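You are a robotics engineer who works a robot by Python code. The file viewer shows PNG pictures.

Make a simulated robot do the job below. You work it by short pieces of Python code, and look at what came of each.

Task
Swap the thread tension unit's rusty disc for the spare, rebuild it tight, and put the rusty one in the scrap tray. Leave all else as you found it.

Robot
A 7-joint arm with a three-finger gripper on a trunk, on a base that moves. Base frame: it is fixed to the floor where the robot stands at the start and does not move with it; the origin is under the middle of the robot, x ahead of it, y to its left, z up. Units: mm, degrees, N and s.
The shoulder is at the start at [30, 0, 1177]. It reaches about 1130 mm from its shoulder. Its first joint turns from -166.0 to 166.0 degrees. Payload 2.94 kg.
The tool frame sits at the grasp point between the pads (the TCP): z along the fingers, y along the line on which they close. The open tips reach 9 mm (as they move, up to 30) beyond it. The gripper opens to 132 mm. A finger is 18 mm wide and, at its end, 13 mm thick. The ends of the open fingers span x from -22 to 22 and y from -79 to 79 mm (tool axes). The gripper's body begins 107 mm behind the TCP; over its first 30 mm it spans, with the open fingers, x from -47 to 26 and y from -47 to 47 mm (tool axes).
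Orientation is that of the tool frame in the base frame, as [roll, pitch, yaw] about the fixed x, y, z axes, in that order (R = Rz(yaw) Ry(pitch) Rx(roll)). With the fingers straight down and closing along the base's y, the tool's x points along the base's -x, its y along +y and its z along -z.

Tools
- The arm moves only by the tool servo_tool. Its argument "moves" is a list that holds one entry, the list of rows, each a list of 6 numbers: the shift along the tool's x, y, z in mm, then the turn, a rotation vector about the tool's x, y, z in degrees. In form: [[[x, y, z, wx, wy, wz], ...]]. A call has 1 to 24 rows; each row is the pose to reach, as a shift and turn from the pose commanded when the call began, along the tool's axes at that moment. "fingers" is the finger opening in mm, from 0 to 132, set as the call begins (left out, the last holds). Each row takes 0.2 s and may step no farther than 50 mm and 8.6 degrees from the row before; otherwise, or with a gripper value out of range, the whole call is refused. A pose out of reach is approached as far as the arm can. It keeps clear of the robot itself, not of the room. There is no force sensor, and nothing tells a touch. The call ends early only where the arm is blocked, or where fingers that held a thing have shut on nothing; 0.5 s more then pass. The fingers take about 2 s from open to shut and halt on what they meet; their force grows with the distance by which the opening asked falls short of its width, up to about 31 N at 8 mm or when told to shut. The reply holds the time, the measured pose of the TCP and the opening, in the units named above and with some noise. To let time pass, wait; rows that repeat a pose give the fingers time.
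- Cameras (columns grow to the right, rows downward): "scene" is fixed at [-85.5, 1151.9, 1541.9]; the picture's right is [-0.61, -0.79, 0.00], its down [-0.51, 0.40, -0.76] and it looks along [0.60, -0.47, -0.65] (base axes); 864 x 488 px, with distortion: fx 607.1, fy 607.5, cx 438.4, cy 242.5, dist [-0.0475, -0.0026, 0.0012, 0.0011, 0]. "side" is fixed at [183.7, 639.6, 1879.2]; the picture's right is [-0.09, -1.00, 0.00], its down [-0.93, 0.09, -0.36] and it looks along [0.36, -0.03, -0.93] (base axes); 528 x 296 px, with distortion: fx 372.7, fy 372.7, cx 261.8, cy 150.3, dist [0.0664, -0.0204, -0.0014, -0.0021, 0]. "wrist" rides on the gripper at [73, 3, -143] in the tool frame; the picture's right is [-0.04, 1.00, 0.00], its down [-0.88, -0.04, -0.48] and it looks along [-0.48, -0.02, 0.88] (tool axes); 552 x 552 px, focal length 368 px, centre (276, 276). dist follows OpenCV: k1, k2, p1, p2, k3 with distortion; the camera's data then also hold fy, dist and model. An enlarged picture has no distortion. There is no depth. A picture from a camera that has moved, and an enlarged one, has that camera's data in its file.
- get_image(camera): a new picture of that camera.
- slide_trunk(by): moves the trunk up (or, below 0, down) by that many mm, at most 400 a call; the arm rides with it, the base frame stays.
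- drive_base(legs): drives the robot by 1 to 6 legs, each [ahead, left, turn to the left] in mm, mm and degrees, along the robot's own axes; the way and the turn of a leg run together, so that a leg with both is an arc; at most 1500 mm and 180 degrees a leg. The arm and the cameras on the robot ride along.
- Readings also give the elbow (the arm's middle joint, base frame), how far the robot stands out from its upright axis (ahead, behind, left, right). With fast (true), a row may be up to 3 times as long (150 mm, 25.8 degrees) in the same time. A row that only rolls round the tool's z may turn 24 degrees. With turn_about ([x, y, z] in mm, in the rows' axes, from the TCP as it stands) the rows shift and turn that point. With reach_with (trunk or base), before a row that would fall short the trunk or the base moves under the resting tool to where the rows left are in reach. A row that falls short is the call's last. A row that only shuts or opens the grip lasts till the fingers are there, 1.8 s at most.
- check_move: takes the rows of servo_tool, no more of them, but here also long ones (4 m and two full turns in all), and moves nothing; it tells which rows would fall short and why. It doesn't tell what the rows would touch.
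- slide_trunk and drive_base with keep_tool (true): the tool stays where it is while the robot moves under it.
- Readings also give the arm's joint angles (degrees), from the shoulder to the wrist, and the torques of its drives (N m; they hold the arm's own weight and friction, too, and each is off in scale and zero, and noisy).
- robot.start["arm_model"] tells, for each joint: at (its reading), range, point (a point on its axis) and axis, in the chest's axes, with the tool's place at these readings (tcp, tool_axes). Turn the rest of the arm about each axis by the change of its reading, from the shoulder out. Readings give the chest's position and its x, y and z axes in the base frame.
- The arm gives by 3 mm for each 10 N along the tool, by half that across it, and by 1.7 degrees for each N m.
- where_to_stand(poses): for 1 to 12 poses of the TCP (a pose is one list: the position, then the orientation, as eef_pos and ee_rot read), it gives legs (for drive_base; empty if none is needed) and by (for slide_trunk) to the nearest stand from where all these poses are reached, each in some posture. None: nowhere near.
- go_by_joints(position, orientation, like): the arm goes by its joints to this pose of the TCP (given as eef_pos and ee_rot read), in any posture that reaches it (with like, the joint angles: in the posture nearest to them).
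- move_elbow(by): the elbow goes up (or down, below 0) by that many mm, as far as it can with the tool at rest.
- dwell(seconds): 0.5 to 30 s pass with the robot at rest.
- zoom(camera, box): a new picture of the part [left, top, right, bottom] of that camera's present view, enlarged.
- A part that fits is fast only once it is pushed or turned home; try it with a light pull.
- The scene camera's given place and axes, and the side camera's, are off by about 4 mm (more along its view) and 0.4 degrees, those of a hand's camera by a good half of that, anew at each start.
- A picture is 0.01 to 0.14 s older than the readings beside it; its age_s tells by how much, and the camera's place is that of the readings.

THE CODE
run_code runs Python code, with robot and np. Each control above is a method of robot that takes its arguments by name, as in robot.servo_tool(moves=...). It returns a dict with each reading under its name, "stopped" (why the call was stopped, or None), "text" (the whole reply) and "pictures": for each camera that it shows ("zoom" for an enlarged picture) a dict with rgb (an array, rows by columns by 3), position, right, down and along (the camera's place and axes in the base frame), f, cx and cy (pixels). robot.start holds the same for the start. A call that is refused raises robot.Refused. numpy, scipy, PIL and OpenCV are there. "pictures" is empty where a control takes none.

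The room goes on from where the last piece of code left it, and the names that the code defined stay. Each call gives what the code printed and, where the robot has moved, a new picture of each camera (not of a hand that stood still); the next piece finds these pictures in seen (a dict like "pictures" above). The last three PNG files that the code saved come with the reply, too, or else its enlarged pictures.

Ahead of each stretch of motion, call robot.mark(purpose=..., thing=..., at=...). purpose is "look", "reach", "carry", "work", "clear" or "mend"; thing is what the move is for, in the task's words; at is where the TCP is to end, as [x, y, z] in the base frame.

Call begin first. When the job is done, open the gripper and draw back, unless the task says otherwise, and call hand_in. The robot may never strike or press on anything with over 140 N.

Request:
begin()

```text
The code runs in /workdir/runs/start0.
clock: 0.0
eef_pos: [488.2, 100.9, 1018.7]
ee_rot: [-179.8, -0.1, 180.0]
finger_gap: 132.0
joint angles: [-12.4, 6.4, 21.2, 112.1, 0.0, 40.1, 12.4]
joint torques: [0.65, -21.58, -17.37, -7.98, 0.2, 0.02, -0.01]
elbow: [191.3, 35.4, 1577.5]
trunk travel left (down, up): [-241.0, 299.0]
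robot x, y, heading: [-1.8, -2.5, 0.2]
stands out: [548.0, 270.0, 277.0, 270.0]
chest position: [4.9, 2.2, 1176.6]
chest axes: [[1.0, 0.0, -0.0037], [0.0, 1.0, -0.0016], [0.0037, 0.0016, 1.0]]
at 0 s; pictures: scene, wrist, side
```

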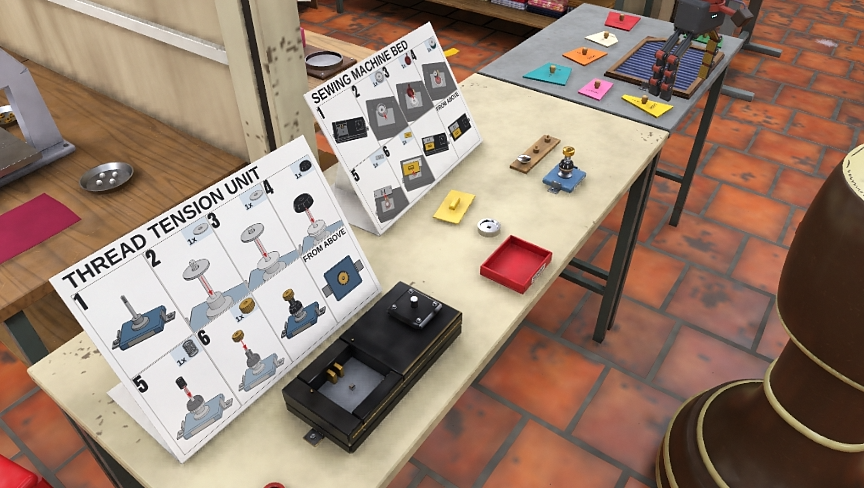

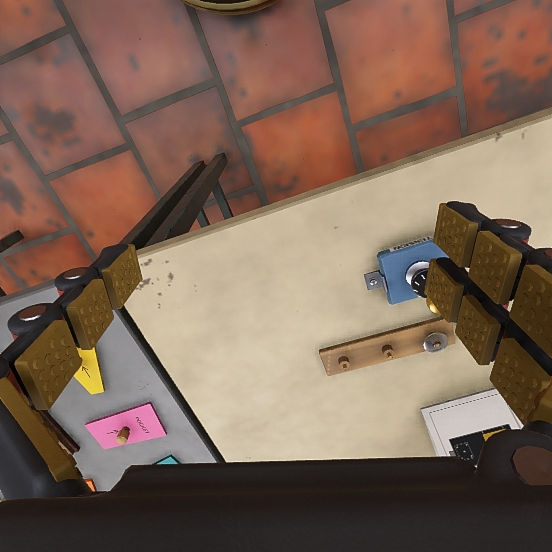

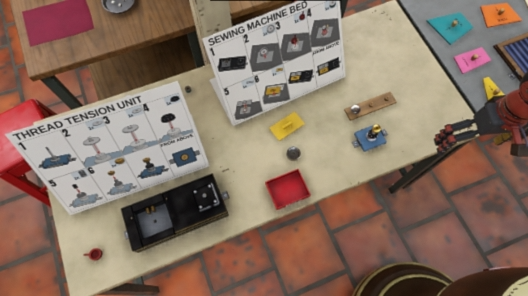

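```python
from PIL import Image
def save(p,n): Image.fromarray(p['rgb']).save(n)
print({k:v for k,v in robot.start.items() if k not in('pictures','text')})
r=robot.zoom(camera='scene',box=[40,130,400,470]); save(r['pictures']['zoom'],'a.png'); print(r['text'])
r=robot.zoom(camera='scene',box=[490,120,610,210]); save(r['pictures']['zoom'],'b.png'); zs=r['pictures']['zoom']
r=robot.zoom(camera='side',box=[335,80,415,160]); save(r['pictures']['zoom'],'c.png'); zd=r['pictures']['zoom']
print({k:v for k,v in zs.items() if k!='rgb'}, zs['rgb'].shape)
```

```text
{'stopped': None, 'clock': 0.0, 'eef_pos': [488.2, 100.9, 1018.7], 'ee_rot': [-179.8, -0.1, 180.0], 'finger_gap': 132.0, 'joint angles': [-12.4, 6.4, 21.2, 112.1, 0.0, 40.1, 12.4], 'joint torques': [0.65, -21.58, -17.37, -7.98, 0.2, 0.02, -0.01], 'elbow': [191.3, 35.4, 1577.5], 'trunk travel left (down, up)': [-241.0, 299.0], 'robot x, y, heading': [-1.8, -2.5, 0.2], 'stands out': [548.0, 270.0, 277.0, 270.0], 'chest position': [4.9, 2.2, 1176.6], 'chest axes': [[1.0, 0.0, -0.0037], [0.0, 1.0, -0.0016], [0.0037, 0.0016, 1.0]], 'arm_model': {'at': [-12.36, 6.44, 21.22, 112.09, 0.0, 40.08, 12.36], 'range': [[-164.0, 164.0], [-84.0, 118.0], [-26.0, 95.0], [2.0, 147.0], [-164.0, 164.0], [-115.0, 115.0], [-172.0, 172.0]], 'point': [[26.3, -1.6, -176.8], [25.6, -1.9, 1.2], [49.3, 3.1, 223.5], [186.0, 32.9, 402.8], [300.6, 58.1, 329.2], [478.5, 97.2, 115.7], [479.0, 97.4, 45.7]], 'axis': [[0.0037, 0.0016, -1.0], [-0.214, 0.9768, 0.0008], [-0.214, 0.9768, 0.0008], [-0.214, 0.9768, 0.0008], [0.6339, 0.1395, -0.7608], [-0.214, 0.9768, 0.0008], [0.0064, 0.0022, -1.0]], 'slides': [False, False, False, False, False, False, False], 'tcp': [480.3, 97.8, -152.3], 'tool_axes': [[-1.0, 0.0, -0.0064], [0.0, 1.0, 0.0022], [0.0064, 0.0022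, -1.0]]}}
1.39 times; it has an f, cx and cy of its own
{'position': array([ -85.5, 1151.9, 1541.9]), 'right': array([-0.6148, -0.7887,  0.    ]), 'down': array([-0.5109,  0.3983, -0.7618]), 'along': array([ 0.6008, -0.4684, -0.6478]), 'f': 3253.8, 'cx': -168.7, 'cy': 660.5, 'age_s': 0.026} (486, 864, 3)
at 0 s; pictures: a.png, b.png, c.png
```

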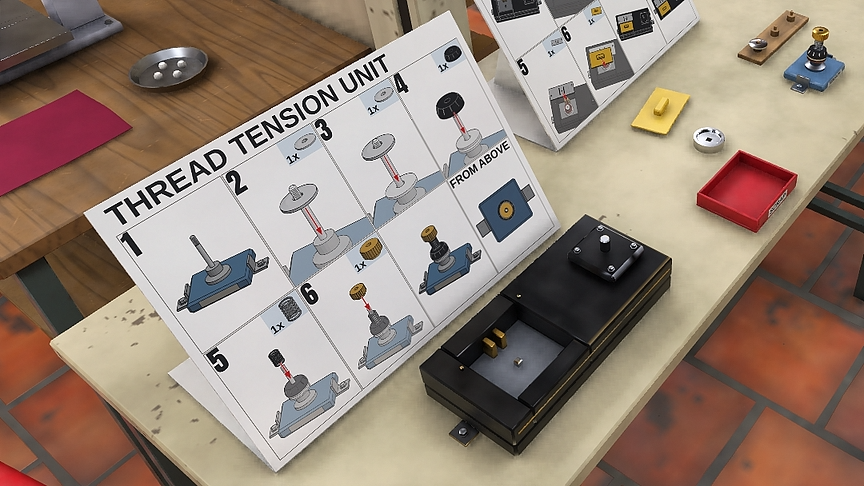

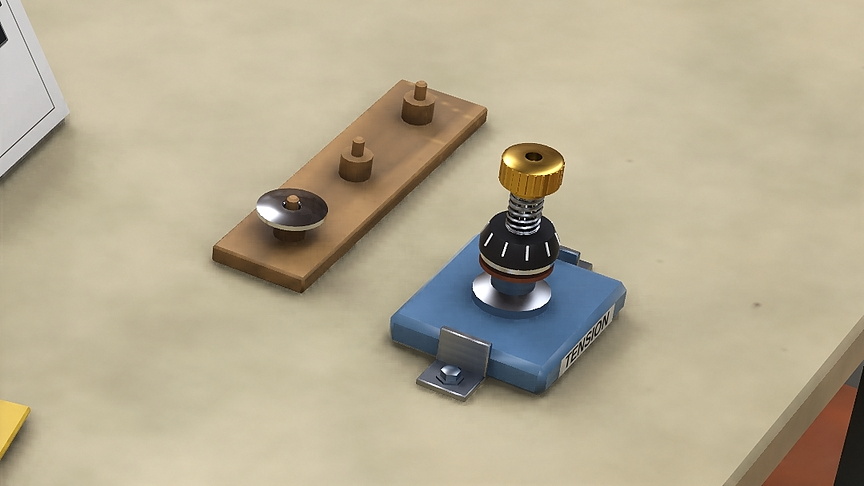

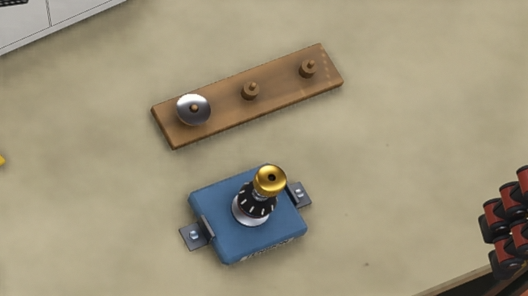

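```python
r=robot.zoom(camera='scene',box=[130,170,350,320]); save(r['pictures']['zoom'],'a.png'); print(r['text'])
r=robot.zoom(camera='scene',box=[140,270,370,450]); save(r['pictures']['zoom'],'b.png')
r=robot.zoom(camera='scene',box=[535,140,595,200]); save(r['pictures']['zoom'],'c.png'); zs2=r['pictures']['zoom']; print(r['text'])
```

```text
3.20 times; it has an f, cx and cy of its own
8.04 times; it has an f, cx and cy of its own
at 0 s; pictures: a.png, b.png, c.png
```

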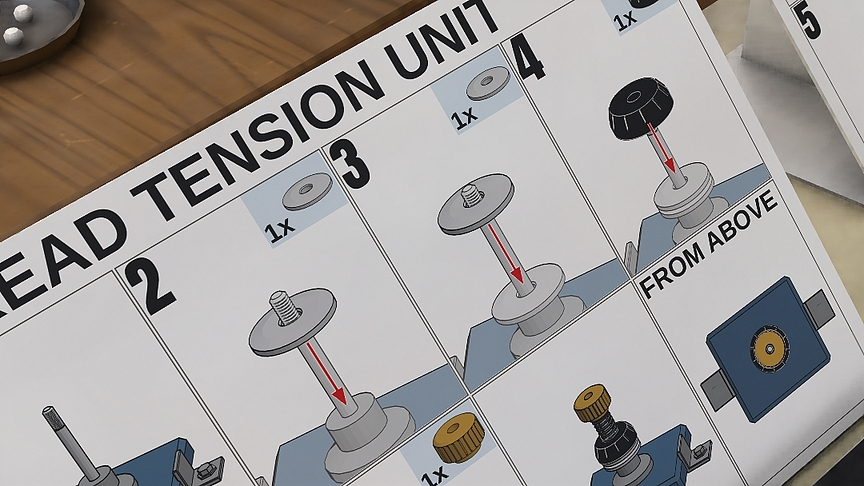

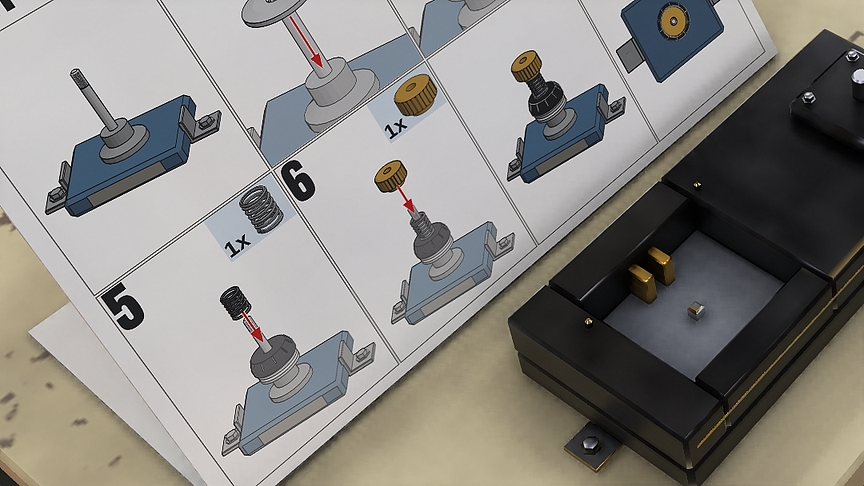

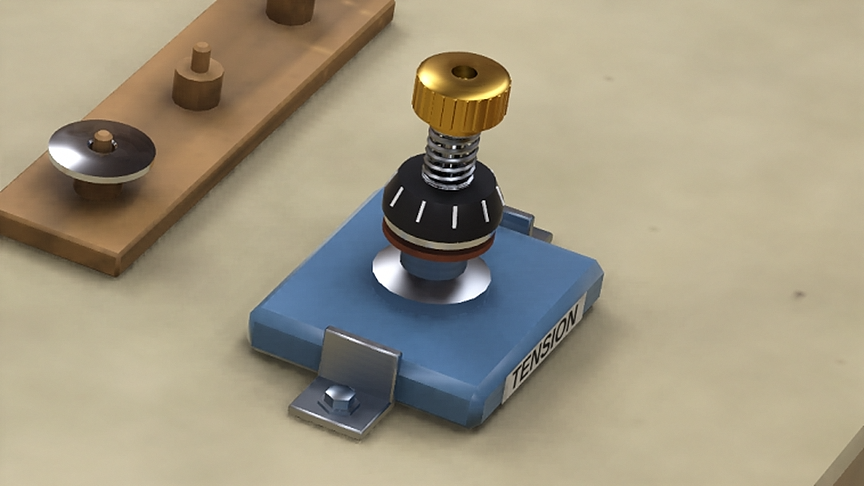

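```python
r=robot.zoom(camera='wrist',box=[310,215,480,385]); zw=r['pictures']['zoom']; save(zw,'a.png'); print(r['text'])
r=robot.zoom(camera='side',box=[345,110,395,160]); zd2=r['pictures']['zoom']; save(zd2,'b.png')
r=robot.zoom(camera='scene',box=[420,180,570,300]); zs3=r['pictures']['zoom']; save(zs3,'c.png')
def ray(p,u,v):
    d=np.array(p['along'])+np.array(p['right'])*(u-p['cx'])/p['f']+np.array(p['down'])*(v-p['cy'])/p.get('fy',p['f'])
    return np.array(p['position'],float), d/np.linalg.norm(d)
def tri(*obs):
    A=np.zeros((3,3));b=np.zeros(3);R=[]
    for p,u,v in obs:
        o,d=ray(p,u,v);M=np.eye(3)-np.outer(d,d);A+=M;b+=M@o;R.append((o,M))
    x=np.linalg.solve(A,b)
    return np.round(x,1),[round(float(np.linalg.norm(M@(x-o))),1) for o,M in R]
def atz(p,u,v,z):
    o,d=ray(p,u,v); return o+d*(z-o[2])/d[2]
def proj(p,X):
    d=np.array(X,float)-p['position'];z=d@p['along']
    return np.stack([p['cx']+p['f']*(d@p['right'])/z,p['cy']+p['f']*(d@p['down'])/z],-1)
print('nut top',tri((zs,533,156),(zd,271,177)))
print('spare peg top',tri((zs,293,199),(zd,194,107)))
print('peg2',tri((zs,359,140),(zd,252,87)))
print('peg3',tri((zs,421,84),(zd,310,65)))
print('bolt',tri((zs,450,372),(zd,194,236)))
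print('board corner',tri((zs,303,280),(zd,173,147)),tri((zs,214,247),(zd,151,109)),tri((zs,487,108),(zd,344,81)),tri((zs,403,80),(zd,322,44)))
print({k:v for k,v in zw.items() if k!='rgb'})
```

```text
3.25 times; it has an f, cx and cy of its own
nut top (array([619.3, 253.2, 861.6]), [1.8, 1.8])
spare peg top (array([714.7, 285.2, 806.8]), [2.0, 2.0])
peg2 (array([728.9, 232. , 808.5]), [1.6, 1.6])
peg3 (array([745.8, 176.9, 808.3]), [1.6, 1.6])
bolt (array([603.7, 302. , 787.2]), [0.9, 0.9])
board corner (array([686.4, 304.8, 789.3]), [2.1, 2.1]) (array([724.8, 318.3, 790.8]), [1.3, 1.3]) (array([737.6, 140.7, 787. ]), [2.3, 2.3]) (array([777.3, 152.4, 786.9]), [1.5, 1.5])
{'position': array([ 416.4,  105.1, 1162.7]), 'right': array([ 4.380e-02,  9.991e-01, -7.000e-04]), 'down': array([ 0.88  , -0.0382,  0.4735]), 'along': array([ 0.473 , -0.0213, -0.8808]), 'f': 1196.0, 'cx': -110.4, 'cy': 198.1, 'age_s': 0.052}
at 0 s; pictures: a.png, b.png, c.png
```

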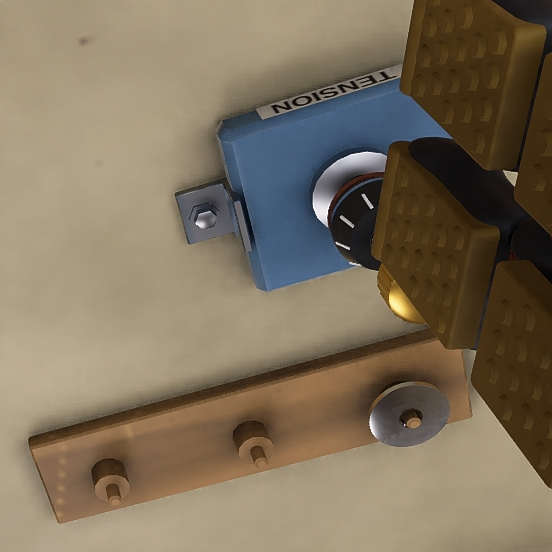

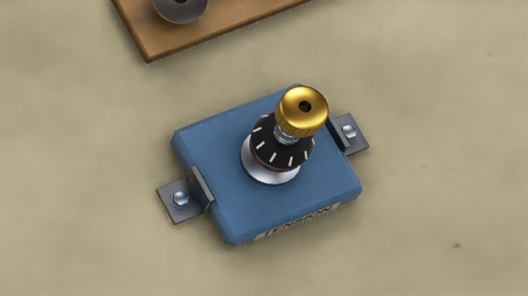

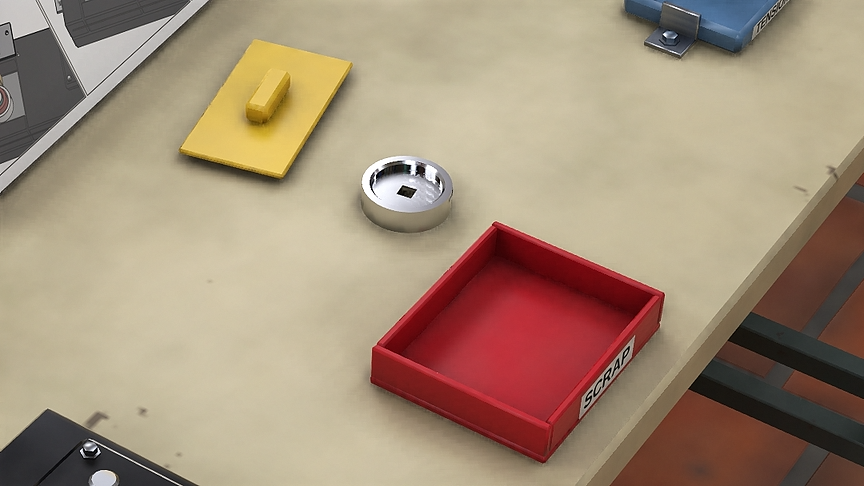

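```python
print('spare peg top',tri((zs,293,199),(zd,194,107),(zw,414,421)))
print('peg2',tri((zs,359,140),(zd,252,87),(zw,262,462)))
print('peg3',tri((zs,421,84),(zd,310,65),(zw,115,500)))
print('bolt2',tri((zd2,348,131),(zw,205,218)))
print('nut',tri((zs2,464,72),(zd2,305,106)))
r=robot.zoom(camera='scene',box=[620,0,790,120]); g1=r['pictures']['zoom']; save(g1,'a.png')
r=robot.zoom(camera='side',box=[420,80,528,170]); g2=r['pictures']['zoom']; save(g2,'b.png')
r=robot.zoom(camera='side',box=[250,135,330,215]); zd3=r['pictures']['zoom']; save(zd3,'c.png')
print(proj(g1,[488.2,100.9,1018.7]),proj(g2,[488.2,100.9,1018.7]))
```

```text
spare peg top (array([711.7, 287.5, 809.1]), [1.4, 3.3, 2.2])
peg2 (array([727.6, 233. , 809.3]), [1.3, 2.1, 1.1])
peg3 (array([744.6, 177.9, 809. ]), [1.4, 2.1, 1.1])
bolt2 (array([631.6, 207.7, 791.2]), [2.5, 2.5])
nut (array([619.5, 252.5, 861. ]), [1.6, 1.6])
[332.89492034 337.65794402] [325.88436479 211.41978706]
at 0 s; pictures: a.png, b.png, c.png
```

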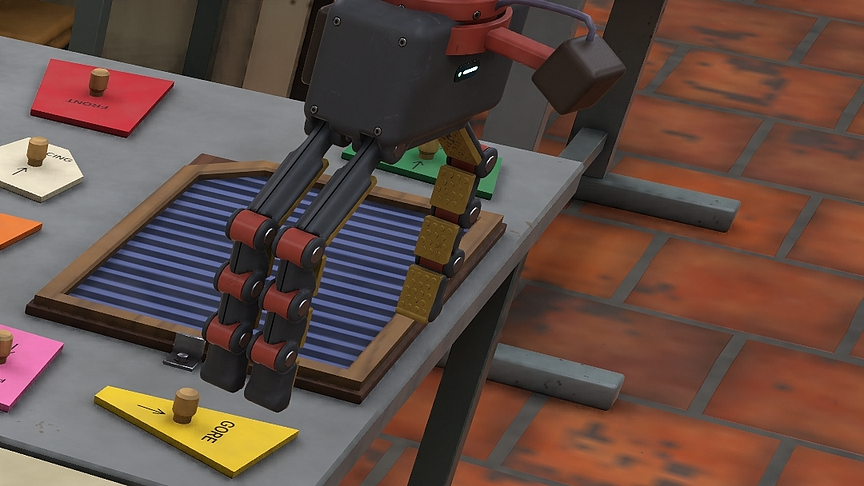

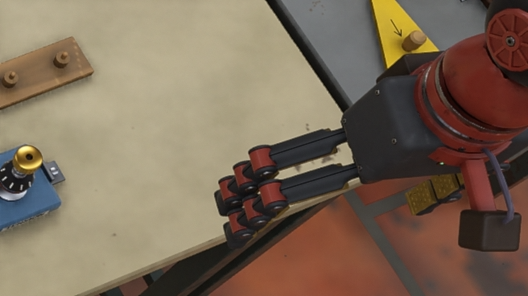

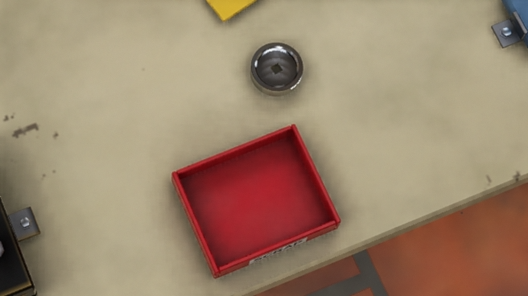

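```python
from scipy.spatial.transform import Rotation as Rot, Slerp
import cv2
for i in range(4):
    r=robot.get_image(camera='wrist'); print({k:v for k,v in r.items() if k not in('pictures','text')}, r['pictures']['wrist']['position'])
def Rz(psi): return Rot.from_euler('xyz',[180,0,180+psi],degrees=True)
print('tray',tri((zs3,497,223),(zd3,295,125)),tri((zs3,664,294),(zd3,340,222)),tri((zs3,550,427),(zd3,215,275)),tri((zs3,372,348),(zd3,172,173)))
print(robot.where_to_stand(poses=[[619,253,880,180,0,40],[619,253,880,180,0,128],[745,178,820,180,0,128],[712,287,820,180,0,128],[540,520,830,180,0,160]])['text'])
```

```text
{'stopped': None, 'taken': ''} [ 416.4  105.1 1162.7]
{'stopped': None, 'taken': ''} [ 416.4  105.1 1162.7]
{'stopped': None, 'taken': ''} [ 416.4  105.1 1162.7]
{'stopped': None, 'taken': ''} [ 416.4  105.1 1162.7]
tray (array([532.6, 495. , 803.3]), [0.8, 0.8]) (array([448.4, 469.8, 803.3]), [0.6, 0.6]) (array([414.5, 574.4, 807.8]), [0.1, 0.1]) (array([501. , 599.8, 805.2]), [0.4, 0.4])
legs: [[75.0, 0.0, 0.0]]
by: 0.0
at 0 s; pictures: scene, wrist, side
```

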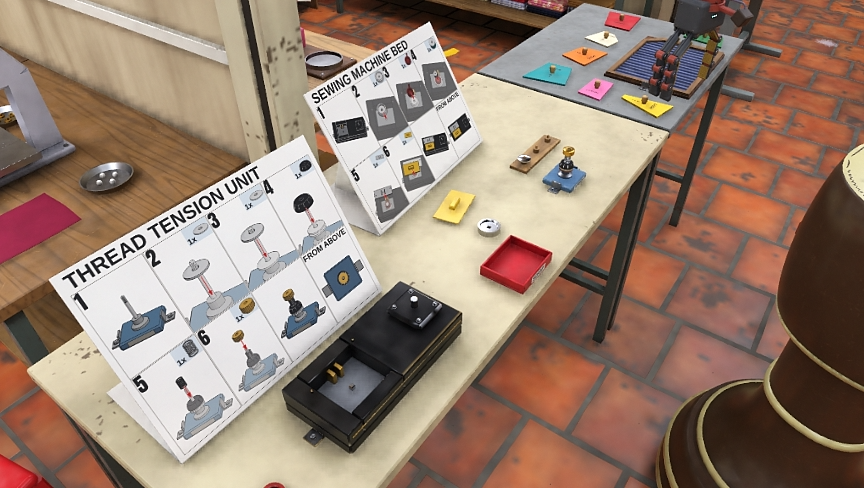

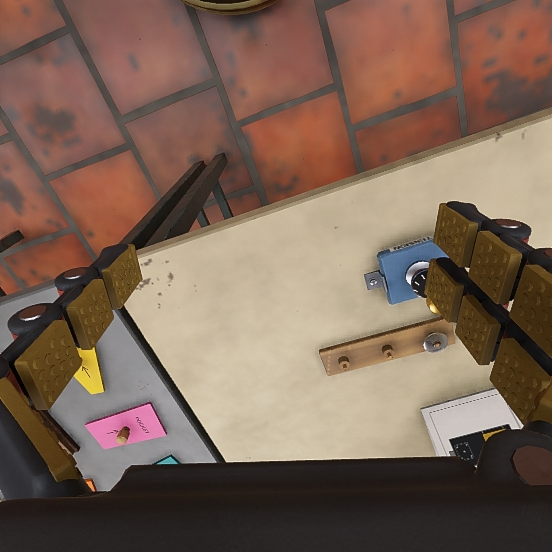

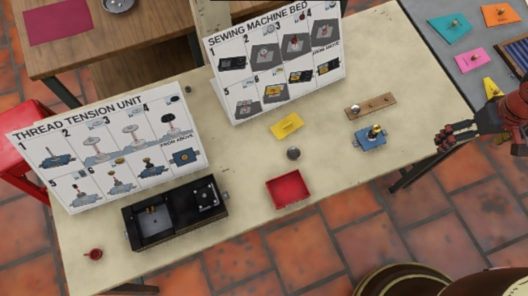

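```python
cmdP=np.array(robot.start['eef_pos'],float); cmdR=Rot.from_euler('xyz',robot.start['ee_rot'],degrees=True)
def row(P,R):
    return list(map(float,np.r_[cmdR.inv().apply(np.array(P,float)-cmdP),(cmdR.inv()*R).as_rotvec(degrees=True)]))
for P,psi in [([619,253,880],-52),([619,253,830],-52),([745,178,820],-52),([745,178,900],-52),([712,287,820],-52),([474,535,820],-20),([650,140,805],-52)]:
    print(P,robot.check_move(moves=[[row(P,Rz(psi))]])['text'], '|', robot.where_to_stand(poses=[P+[180,0,180+psi]])['text'].replace('\n',' '))
```

```text
[619, 253, 880] every row is in reach | legs: [] by: 0.0
[619, 253, 830] every row is in reach | legs: [] by: 0.0
[745, 178, 820] every row is in reach | legs: [[75.0, 0.0, 0.0]] by: 0.0
[745, 178, 900] every row is in reach | legs: [[75.0, 0.0, 0.0]] by: 0.0
[712, 287, 820] every row is in reach | legs: [[75.0, 0.0, 0.0]] by: 0.0
[474, 535, 820] every row is in reach | legs: [] by: 0.0
[650, 140, 805] every row is in reach | legs: [] by: 0.0
at 0 s; pictures: scene, wrist, side
```

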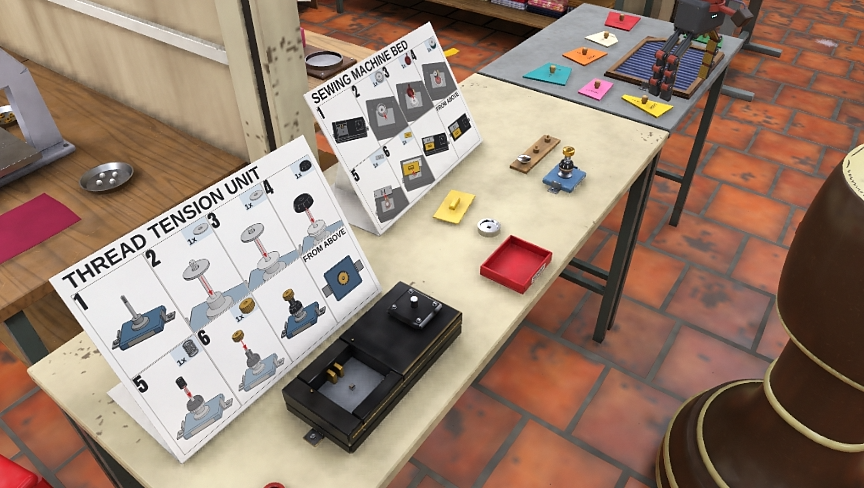

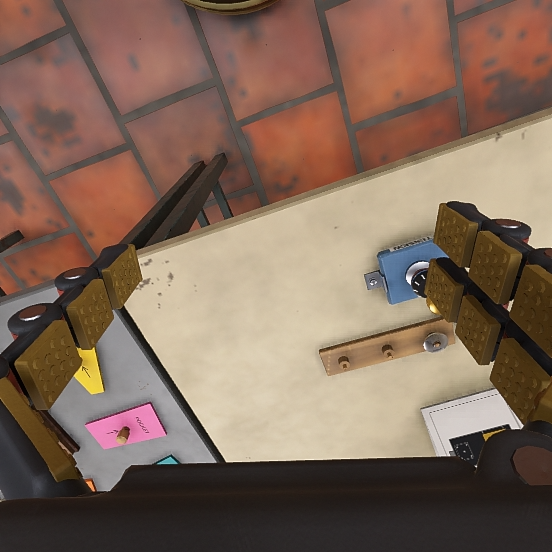

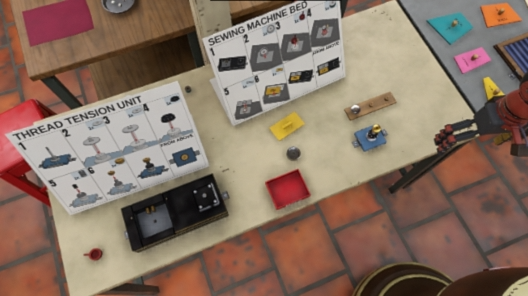

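```python
cmdPsi=0.0; LOG=[]
def show(r):
    print({k:r[k] for k in ('stopped','clock','eef_pos','ee_rot','finger_gap','joint angles','joint torques') if k in r})
def send(pts,fingers=None):
    global cmdP,cmdR,cmdPsi,last
    rows=[row(p,Rz(s)) for p,s in pts]
    kw={} if fingers is None else {'fingers':float(fingers)}
    r=robot.servo_tool(moves=[rows],**kw)
    cmdP=np.array(pts[-1][0],float);cmdPsi=pts[-1][1];cmdR=Rz(cmdPsi);last=r
    LOG.append((cmdP.copy(),cmdPsi,{k:v for k,v in r.items() if k!='pictures'}))
    print('cmd',np.round(cmdP,1),cmdPsi); show(r)
    if r['stopped']: print(r['text'])
    return r
def path(*wps):
    # wps: (P,psi,step mm)
    pts=[];p0=cmdP.copy();s0=cmdPsi
    for P,s,st in wps:
        P=np.array(P,float); s=s0 if s is None else s
        n=max(1,int(np.ceil(np.linalg.norm(P-p0)/st)),int(np.ceil(abs(s-s0)/8.2)))
        pts+=[(p0+(P-p0)*k/n,s0+(s-s0)*k/n) for k in range(1,n+1)]
        p0,s0=P,s
    return pts
def go(*wps,fingers=None): return send(path(*wps),fingers)
def grip(f): return send([(cmdP,cmdPsi)],f)
def Z(cam,box,n=None):
    p=robot.zoom(camera=cam,box=[int(round(b)) for b in box])['pictures']['zoom']
    if n: save(p,n)
    return p
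robot.mark(purpose='reach',thing='thumb nut of the tension unit',at=[619,253,925])
r=go(([619,253,925],-52,35),fingers=44)
w1=r['pictures']['wrist']
w1z=Z('wrist',[206,170,346,310],'a.png')
s1=Z('scene',[520,95,620,195],'b.png')
```

```text
cmd [619. 253. 925.] -52.0
{'stopped': None, 'clock': 1.9, 'eef_pos': [620.7, 254.7, 926.3], 'ee_rot': [-179.8, -0.2, 128.0], 'finger_gap': 44.1, 'joint angles': [-23.2, 32.8, 18.8, 85.2, 0.2, 43.0, 75.0], 'joint torques': [0.83, -32.62, -20.8, -8.53, -0.15, 0.25, 0.07]}
Traceback (most recent call last):
  File "code7", line 31, in <module>
    w1=r['pictures']['wrist']
       ~~~~~~~~~~~~~^^^^^^^^^
KeyError: 'wrist'
at 2 s; pictures: scene, wrist, side
```

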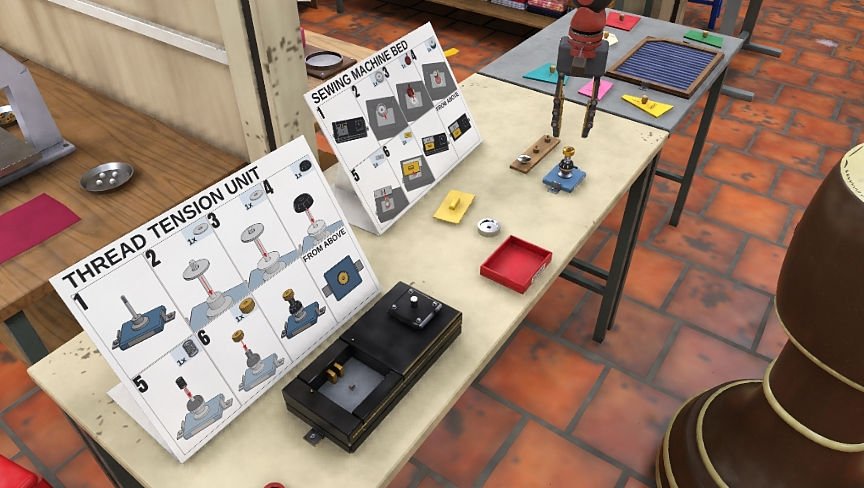

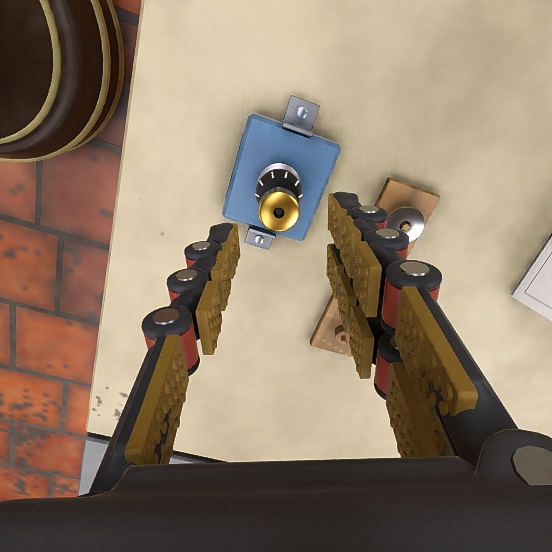

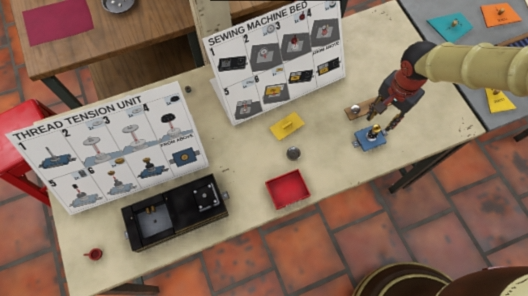

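```python
w1=seen['wrist']; r1=last
w1z=Z('wrist',[206,140,366,300],'a.png')
s1=Z('scene',[520,100,620,195],'b.png')
w1b=Z('wrist',[210,80,450,320],'c.png')
print({k:v for k,v in w1z.items() if k!='rgb'}); print(last['text'])
```

```text
{'position': array([ 578.8,  315.1, 1068.7]), 'right': array([ 0.8133,  0.5818, -0.0025]), 'down': array([ 0.5135, -0.7158,  0.4732]), 'along': array([ 0.2736, -0.3861, -0.8809]), 'f': 1270.7, 'cx': 241.5, 'cy': 469.2, 'age_s': 0.022}
clock: 1.9
eef_pos: [620.7, 254.7, 926.3]
ee_rot: [-179.8, -0.2, 128.0]
finger_gap: 44.1
joint angles: [-23.2, 32.8, 18.8, 85.2, 0.2, 43.0, 75.0]
joint torques: [0.83, -32.62, -20.8, -8.53, -0.15, 0.25, 0.07]
elbow: [327.5, 127.7, 1470.7]
joints allow a turn about the tool's z of: [90.0, -240.0]
trunk travel left (down, up): [-241.0, 299.0]
robot x, y, heading: [-1.8, -2.5, 0.2]
stands out: [685.0, 270.0, 338.0, 270.0]
chest position: [8.1, 4.2, 1177.7]
chest axes: [[1.0, -0.0001, -0.0062], [0.0001, 1.0, -0.0037], [0.0062, 0.0037, 1.0]]
at 2 s; pictures: a.png, b.png, c.png
```

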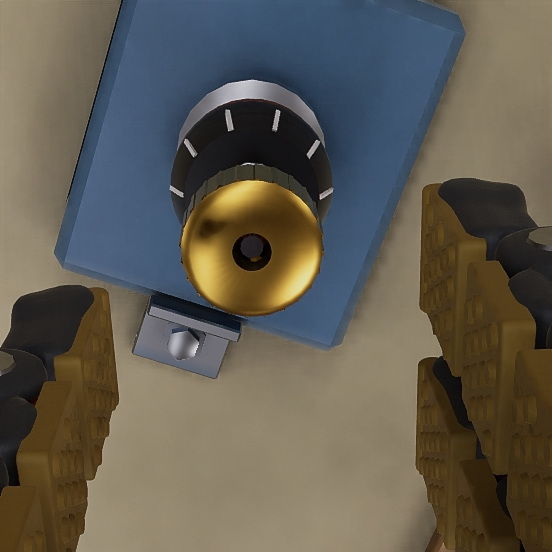

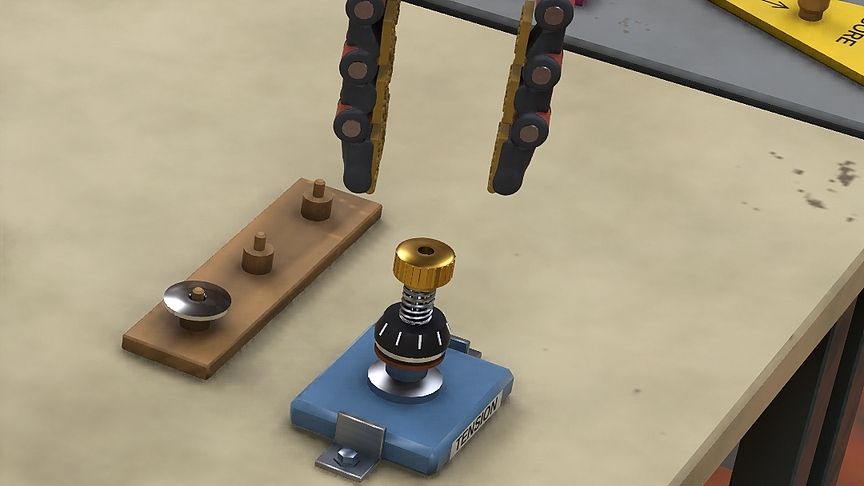

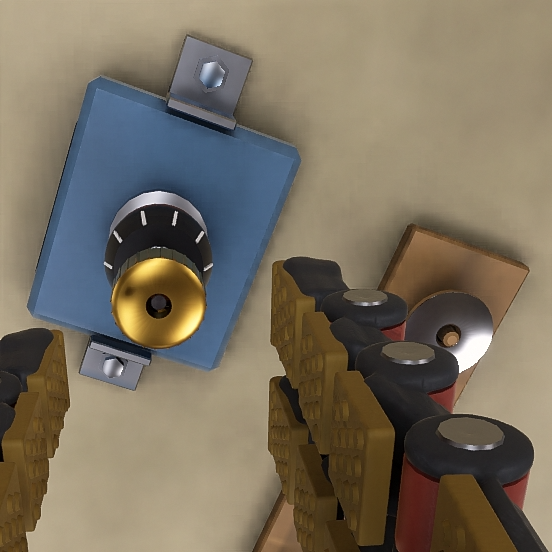

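```python
def toolcam(p,r):
    R=Rot.from_euler('xyz',r['ee_rot'],degrees=True).inv();q=dict(p)
    q['position']=R.apply(p['position']-np.array(r['eef_pos']))
    for k in('right','down','along'): q[k]=R.apply(p[k])
    return q
tw=toolcam(w1z,r1); ts=toolcam(s1,r1)
print({k:v for k,v in tw.items() if k!='rgb'})
def aty(p,u,v,y):
    o,d=ray(p,u,v); return np.round(o+d*(y-o[1])/d[1],1)
def atx(p,u,v,x):
    o,d=ray(p,u,v); return np.round(o+d*(x-o[0])/d[0],1)
for u,v,x,y in [(423,186,22,22),(420,310,4,22),(419,360,-4,22),(416,458,-22,22),(108,290,9,-22),(118,398,-9,-22)]:
    print(aty(tw,u,v,y),atx(tw,u,v,x))
print('scene',atx(ts,373,193,22),atx(ts,490,193,9))
print('nut',tri((w1z,252,252),(zs2,464,72)),tri((w1z,252,252),(zs2,464,72),(zd2,305,106)))
print('bolt2',tri((w1z,184,345),(zw,205,218)),'spare peg',tri((w1b,452,338),(zw,414,421)),tri((w1b,452,338),(zs,293,199)))
for z in (858,861,864): print(atz(w1z,252,252,z))
```

```text
{'position': array([  73.88868697,    3.67210566, -142.15663044]), 'right': array([-0.04226129,  0.99908312, -0.00113496]), 'down': array([-0.87854313, -0.03770923, -0.47614086]), 'along': array([-0.47576797, -0.01903788,  0.87931643]), 'f': 1270.7, 'cx': 241.5, 'cy': 469.2, 'age_s': 0.022}
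[34.2 22.  -5.4] [22.  27.6 36.6]
[19.8 22.  -5.6] [ 4.  27.4 34.4]
[13.7 22.  -5.9] [-4.  27.4 34.3]
[ 0.6 22.  -5.5] [-22.   27.7  36.6]
[ -1.3 -22.   62.6] [  9.  -18.5  34.6]
[-21.2 -22.   61.8] [ -9.  -18.7  35.6]
scene [22.  20.6 28.4] [  9.  -25.5  29.4]
nut (array([617.2, 258. , 864. ]), [3.2, 3.2]) (array([618.4, 256.3, 863.6]), [3.8, 3.1, 2.3])
bolt2 (array([635.4, 209.9, 782. ]), [1.3, 1.3]) spare peg (array([717.2, 291.7, 801.1]), [1.3, 1.3]) (array([709.9, 291.1, 812.4]), [2.7, 2.7])
[620.98102855 258.37442018 858.        ]
[620.38044437 259.18209336 861.        ]
[619.7798602  259.98976654 864.        ]
at 2 s; pictures: none, as the robot has not moved
```

```python
print({k:v for k,v in toolcam(zw,robot.start).items() if k!='rgb'})
robot.mark(purpose='reach',thing='thumb nut of the tension unit',at=[619,255,903])
r2=go(([617.5,253.5,902],-140,35))
w2=robot.get_image(camera='wrist')['pictures']['wrist']
w2z=Z('wrist',[206,140,366,300],'a.png')
s2=Z('scene',[520,100,620,195],'b.png')
print({k:v for k,v in toolcam(w2z,r2).items() if k!='rgb'})
```

```text
{'position': array([  72.05121793,    3.6977588 , -143.8882503 ]), 'right': array([-0.04380116,  0.99909609, -0.00286396]), 'down': array([-0.87917225, -0.03985795, -0.47489893]), 'along': array([-0.47453656, -0.01822819,  0.88004211]), 'f': 1196.0, 'cx': -110.4, 'cy': 198.1, 'age_s': 0.052}
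cmd [617.5 253.5 902. ] -140.0
{'stopped': None, 'clock': 5.2, 'eef_pos': [615.0, 252.7, 905.4], 'ee_rot': [-179.9, -0.1, 40.1], 'finger_gap': 44.1, 'joint angles': [-23.2, 33.4, 20.6, 85.0, 0.3, 40.6, 162.9], 'joint torques': [0.34, -32.4, -21.18, -7.77, 0.03, 0.12, -0.01]}
{'position': array([  75.28172855,    4.10699062, -141.97620918]), 'right': array([-4.39458379e-02,  9.99053047e-01,  1.79627663e-04]), 'down': array([-0.87975664, -0.03874471, -0.47386929]), 'along': array([-0.47335935, -0.02096412,  0.8806131 ]), 'f': 1270.7, 'cx': 241.5, 'cy': 469.2, 'age_s': 0.03}
at 5 s; pictures: scene, wrist, side, a.png, b.png
```

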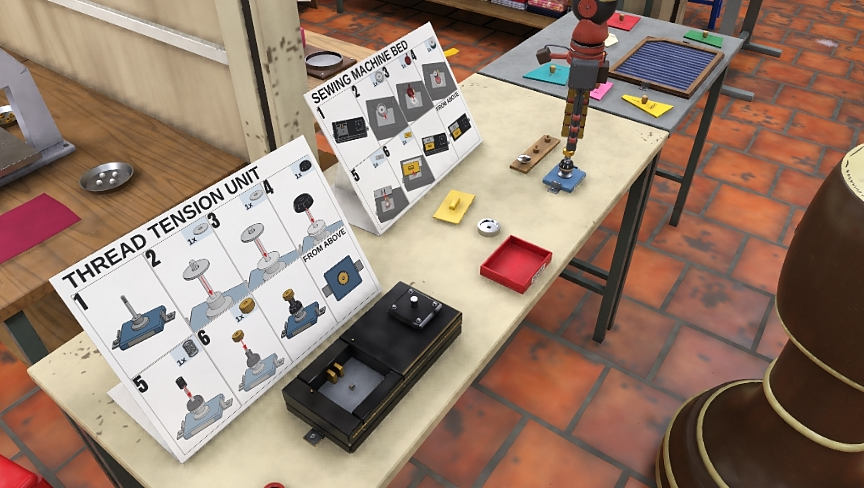

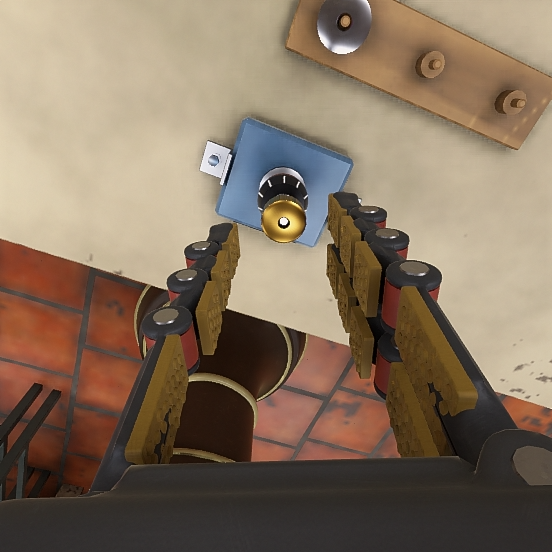

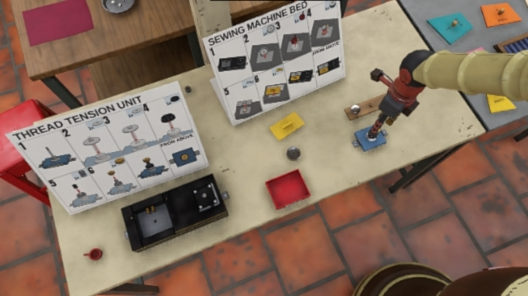

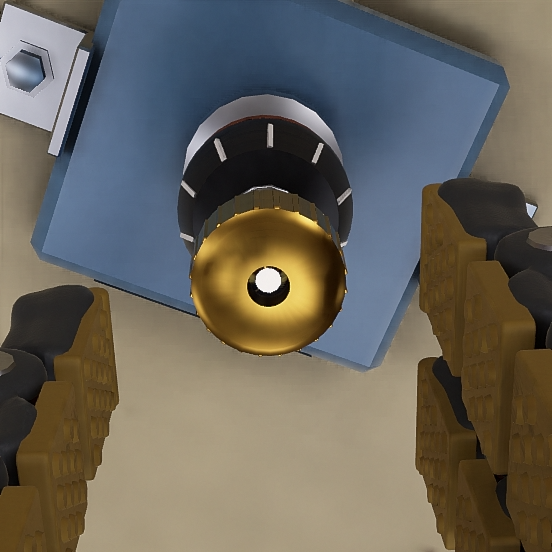

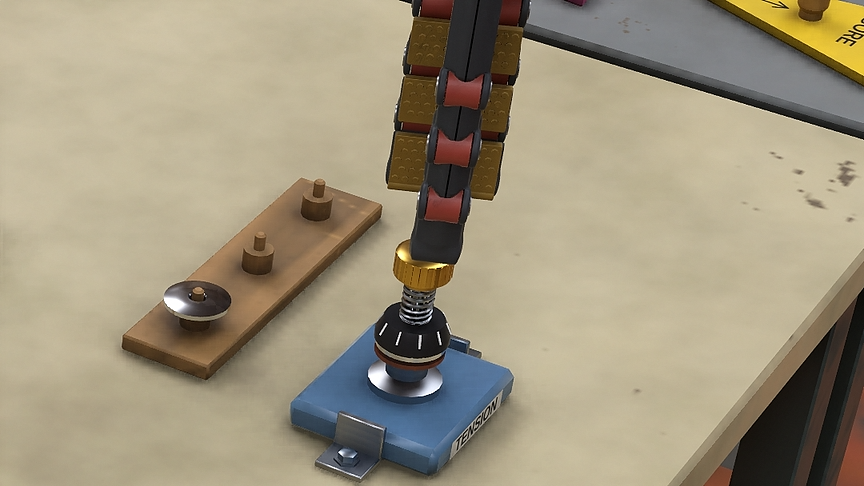

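```python
def camR(p):
    M=np.stack([p['right'],p['down'],p['along']],1); return Rot.from_matrix(M)
Rm=Rot.concatenate([camR(toolcam(p,r)) for p,r in[(zw,robot.start),(w1z,r1),(w2z,r2)]]).mean()
tm=np.array([73.2,3.3,-142.8])
def tcp(p):
    R=camR(p)*Rm.inv(); return p['position']-R.apply(tm),R
for p in (zw,w1z,w2z):
    P,R=tcp(p); print(np.round(P,2),np.round(R.as_euler('xyz',degrees=True),2))
w2b=Z('wrist',[280,0,552,272],'a.png')
w2c=Z('wrist',[390,20,550,180],'b.png')
w2d=Z('wrist',[280,0,400,120],'c.png')
```

```text
[ 489.35  101.49 1019.78] [-1.7989e+02 -1.0000e-01  1.7998e+02]
[620.73 255.35 925.76] [-1.7979e+02 -1.2000e-01  1.2806e+02]
[617.1  253.74 904.49] [-179.82   -0.18   40.06]
at 5 s; pictures: a.png, b.png, c.png
```

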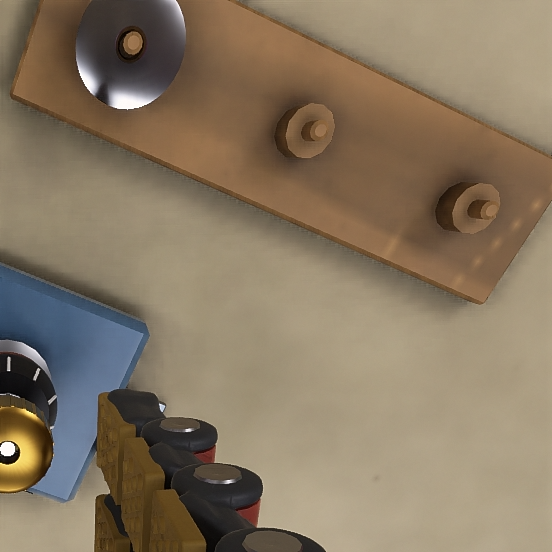

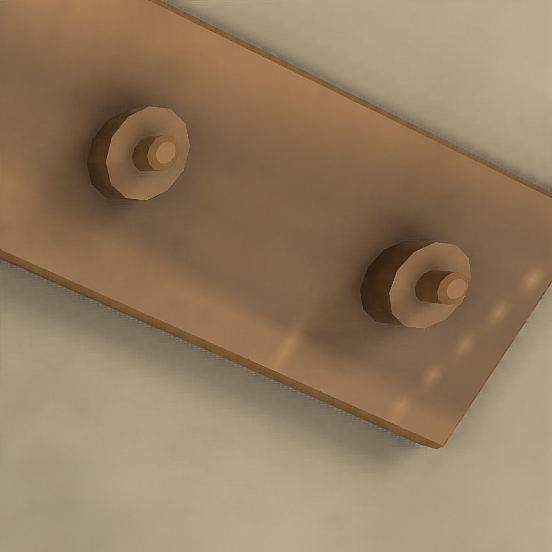

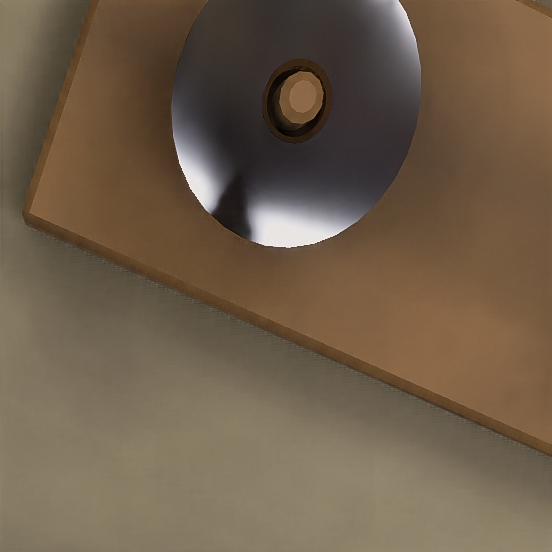

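```python
from scipy.optimize import least_squares
# obs: (name, cam kind, view id, picture, u, v, sigma px)
OBS=[]
def ob(name,kind,vid,p,u,v,s=1.5): OBS.append((name,kind,vid,{k:x for k,x in p.items() if k!='rgb'},u,v,s))
for n,u,v in[('p1',293,199),('p2',359,140),('p3',421,84),('b1',450,371)]: ob(n,'scene',None,zs,u,v)
ob('nut','scene',None,zs2,464,72)
for n,u,v in[('p1',194,107),('p2',252,87),('p3',310,65)]: ob(n,'side',None,zd,u,v,2)
ob('nut','side',None,zd2,305,106);ob('b2','side',None,zd2,348,131,2);ob('b1','side',None,zd2,181,198,2)
for n,u,v in[('p1',414,421),('p2',262,462),('p3',115,500),('b2',205,218)]: ob(n,'wrist',0,zw,u,v)
ob('nut','wrist',1,w1z,252,252);ob('b2','wrist',1,w1z,184,345,2);ob('p1','wrist',1,w1b,452,338);ob('b1','wrist',1,w1b,212,75)
ob('nut','wrist',2,w2z,268.5,286);ob('b1','wrist',2,w2z,25,71,2);ob('p1','wrist',2,w2d,303,96);ob('p2','wrist',2,w2c,165,152);ob('p3','wrist',2,w2c,456,288)
# finger pad corners: (centre x, sign of half width, side)
FO=[('wrist',1,w1z,423,186,13,1,1),('wrist',1,w1z,420,310,13,-1,1),('wrist',1,w1z,419,360,-13,1,1),('wrist',1,w1z,416,458,-13,-1,1),('wrist',1,w1z,108,290,0,1,-1),('wrist',1,w1z,118,398,0,-1,-1),
    ('scene',1,s1,374,193,13,1,1),('scene',1,s1,490,193,0,1,-1),('scene',2,s2,388,188,13,1,1),('scene',2,s2,495,198,-13,-1,1)]
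VIEW={0:tcp(zw),1:tcp(w1z),2:tcp(w2z)}
PT={'nut':[619,255,862],'p1':[712,288,809],'p2':[728,233,809],'p3':[744,178,809],'b1':[604,302,787],'b2':[632,208,787]}
def bundle(sv=0.5):
    global HE,PT,FIX
    names=list(PT);vs=list(VIEW)
    x0=np.r_[np.zeros(18),23,30,9,np.zeros(6*len(vs)),np.concatenate([PT[n] for n in names])]
    def pose(x,v):
        i=21+6*vs.index(v);P,R=VIEW[v];return P+x[i:i+3],Rot.from_rotvec(x[i+3:i+6],degrees=True)*R
    def cam(x,kind,v,p):
        if kind=='wrist':
            P,R=pose(x,v);return P+R.apply(tm+x[0:3]),R*Rm*Rot.from_rotvec(x[3:6],degrees=True)
        i=6 if kind=='scene' else 12
        return p['position']+x[i:i+3],camR(p)*Rot.from_rotvec(x[i+3:i+6],degrees=True)
    def pr(c,p,X):
        d=c[1].inv().apply(X-c[0]);return np.array([p['cx']+p['f']*d[0]/d[2],p['cy']+p['f']*d[1]/d[2]])
    def res(x):
        o=21+6*len(vs);e=[]
        for n,k,v,p,u,w,s in OBS:
            i=o+3*names.index(n);e+=list((pr(cam(x,k,v,p),p,x[i:i+3])-[u,w])/s)
        for k,v,p,u,w,cx,sx,sy in FO:
            P,R=pose(x,v);X=P+R.apply([cx+sx*x[20],sy*x[18],x[19]]);e+=list((pr(cam(x,k,v,p),p,X)-[u,w])/(np.array([2,5]) if k=='wrist' else 2))
        e+=list(x[0:3]/2.5)+list(x[3:6]/.3)+list(x[6:9]/4)+list(x[9:12]/.4)+list(x[12:15]/4)+list(x[15:18]/.4)
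        for j in range(len(vs)): e+=list(x[21+6*j:24+6*j]/sv)+list(x[24+6*j:27+6*j]/(sv/10))
        return np.array(e)
    s=least_squares(res,x0);x=s.x;sd=np.sqrt(np.diag(np.linalg.inv(s.jac.T@s.jac)))
    print('cost',s.cost,len(s.fun)-len(x),'he',x[:6].round(2),sd[:6].round(2),'\nscene',x[6:12].round(2),'side',x[12:18].round(2),'g,zt,h',x[18:21].round(2),sd[18:21].round(2))
    for j,v in enumerate(vs): print('view',v,x[21+6*j:27+6*j].round(2))
    o=21+6*len(vs)
    for j,n in enumerate(names): PT[n]=x[o+3*j:o+3*j+3];print(n,PT[n].round(2),sd[o+3*j:o+3*j+3].round(2))
    HE=x[:6];FIX={'scene':x[6:12],'side':x[12:18]}
    return s
s=bundle(); print(s.fun[:2*(len(OBS)+len(FO))].reshape(-1,2).round(1).tolist())
```

```text
cost 10.077017227483042 47 he [-1.72 -3.83  0.16 -0.14 -0.02 -0.1 ] [0.72 0.49 2.36 0.13 0.14 0.17] 
scene [-0.24 -0.05  0.12 -0.09 -0.09 -0.35] side [-1.33  1.49  0.42  0.03 -0.    0.15] g,zt,h [22.3  28.69  8.75] [0.19 2.66 0.28]
view 0 [-0.11  0.14 -0.06  0.01  0.01  0.01]
view 1 [ 0.46 -0.15 -0.15 -0.01 -0.01 -0.01]
view 2 [-0.32 -0.02  0.2   0.    0.01  0.01]
nut [619.16 254.89 861.01] [0.39 0.45 2.69]
p1 [715.33 286.6  804.75] [0.68 0.54 2.98]
p2 [732.31 231.17 804.98] [0.71 0.6  3.01]
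p3 [749.55 175.52 804.72] [0.77 0.76 3.02]
b1 [604.32 303.56 786.91] [0.52 0.58 2.83]
b2 [634.72 205.75 785.18] [0.64 0.58 3.  ]
[[-0.3, 0.4], [-0.3, -0.1], [0.1, -0.2], [0.5, 0.0], [0.7, 0.0], [0.1, 0.5], [0.5, -0.9], [0.6, -1.1], [-0.4, 0.4], [-0.0, 0.4], [-0.2, 0.1], [0.2, 0.4], [0.1, -0.4], [0.0, -0.4], [0.0, 0.1], [0.5, 0.1], [0.1, 0.1], [-0.5, 0.8], [0.3, -0.0], [0.0, 0.0], [0.1, 0.0], [-0.2, -0.1], [-0.0, 0.0], [-0.1, -0.1], [0.2, -0.3], [0.1, -1.0], [-0.1, -0.1], [-0.0, 1.3], [-0.5, -0.5], [-0.0, 0.1], [0.4, -0.1], [-0.7, -1.0], [-0.1, -0.0], [-1.1, 1.0]]
at 5 s; pictures: none, as the robot has not moved
```

```python
def cor(p,kind):
    q=dict(p)
    if kind=='wrist':
        P,R=tcp(p);pos=P+R.apply(tm+HE[:3]);C=R*Rm*Rot.from_rotvec(HE[3:],degrees=True)
    else:
        pos=p['position']+FIX[kind][:3];C=camR(p)*Rot.from_rotvec(FIX[kind][3:],degrees=True)
    M=C.as_matrix();q.update(position=pos,right=M[:,0],down=M[:,1],along=M[:,2]);return q
def overlay(p,kind,circs,n,crop=None,k=2):
    q=cor(p,kind);im=p['rgb'].copy();x0=y0=0
    if crop: x0,y0=crop[:2];im=im[crop[1]:crop[3],crop[0]:crop[2]]
    im=cv2.resize(im,None,fx=k,fy=k,interpolation=cv2.INTER_CUBIC)
    t=np.linspace(0,2*np.pi,48,endpoint=False)
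    for (x,y,z,r) in circs:
        for u,v in proj(q,np.stack([x+r*np.cos(t),y+r*np.sin(t),z+0*t],1)):
            cv2.circle(im,(int(round((u-x0+.5)*k-.5)),int(round((v-y0+.5)*k-.5))),1,(0,255,0),-1)
    Image.fromarray(im).save(n)
X,Y=PT['nut'][:2]
C=[(X,Y,861,3.4),(X,Y,860,12.5),(X,Y,849,12.5),(X,Y,832,7),(X,Y,819,15.5),(X,Y,811,15),(X,Y,799,15.5)]
overlay(zs2,'scene',C,'a.png',crop=[340,30,560,320],k=3)
overlay(w2z,'wrist',C,'b.png',crop=[150,70,400,380],k=3)
x,y=PT['p1'][:2];x2,y2=PT['p2'][:2]
overlay(zs2,'scene',[(x,y,804.8,2.5),(x,y,800,15),(x2,y2,805,2.5),(x2,y2,796,7),(x2,y2,787,7)],'c.png',crop=[20,20,260,220],k=4)
```

```text
at 5 s; pictures: a.png, b.png, c.png
```

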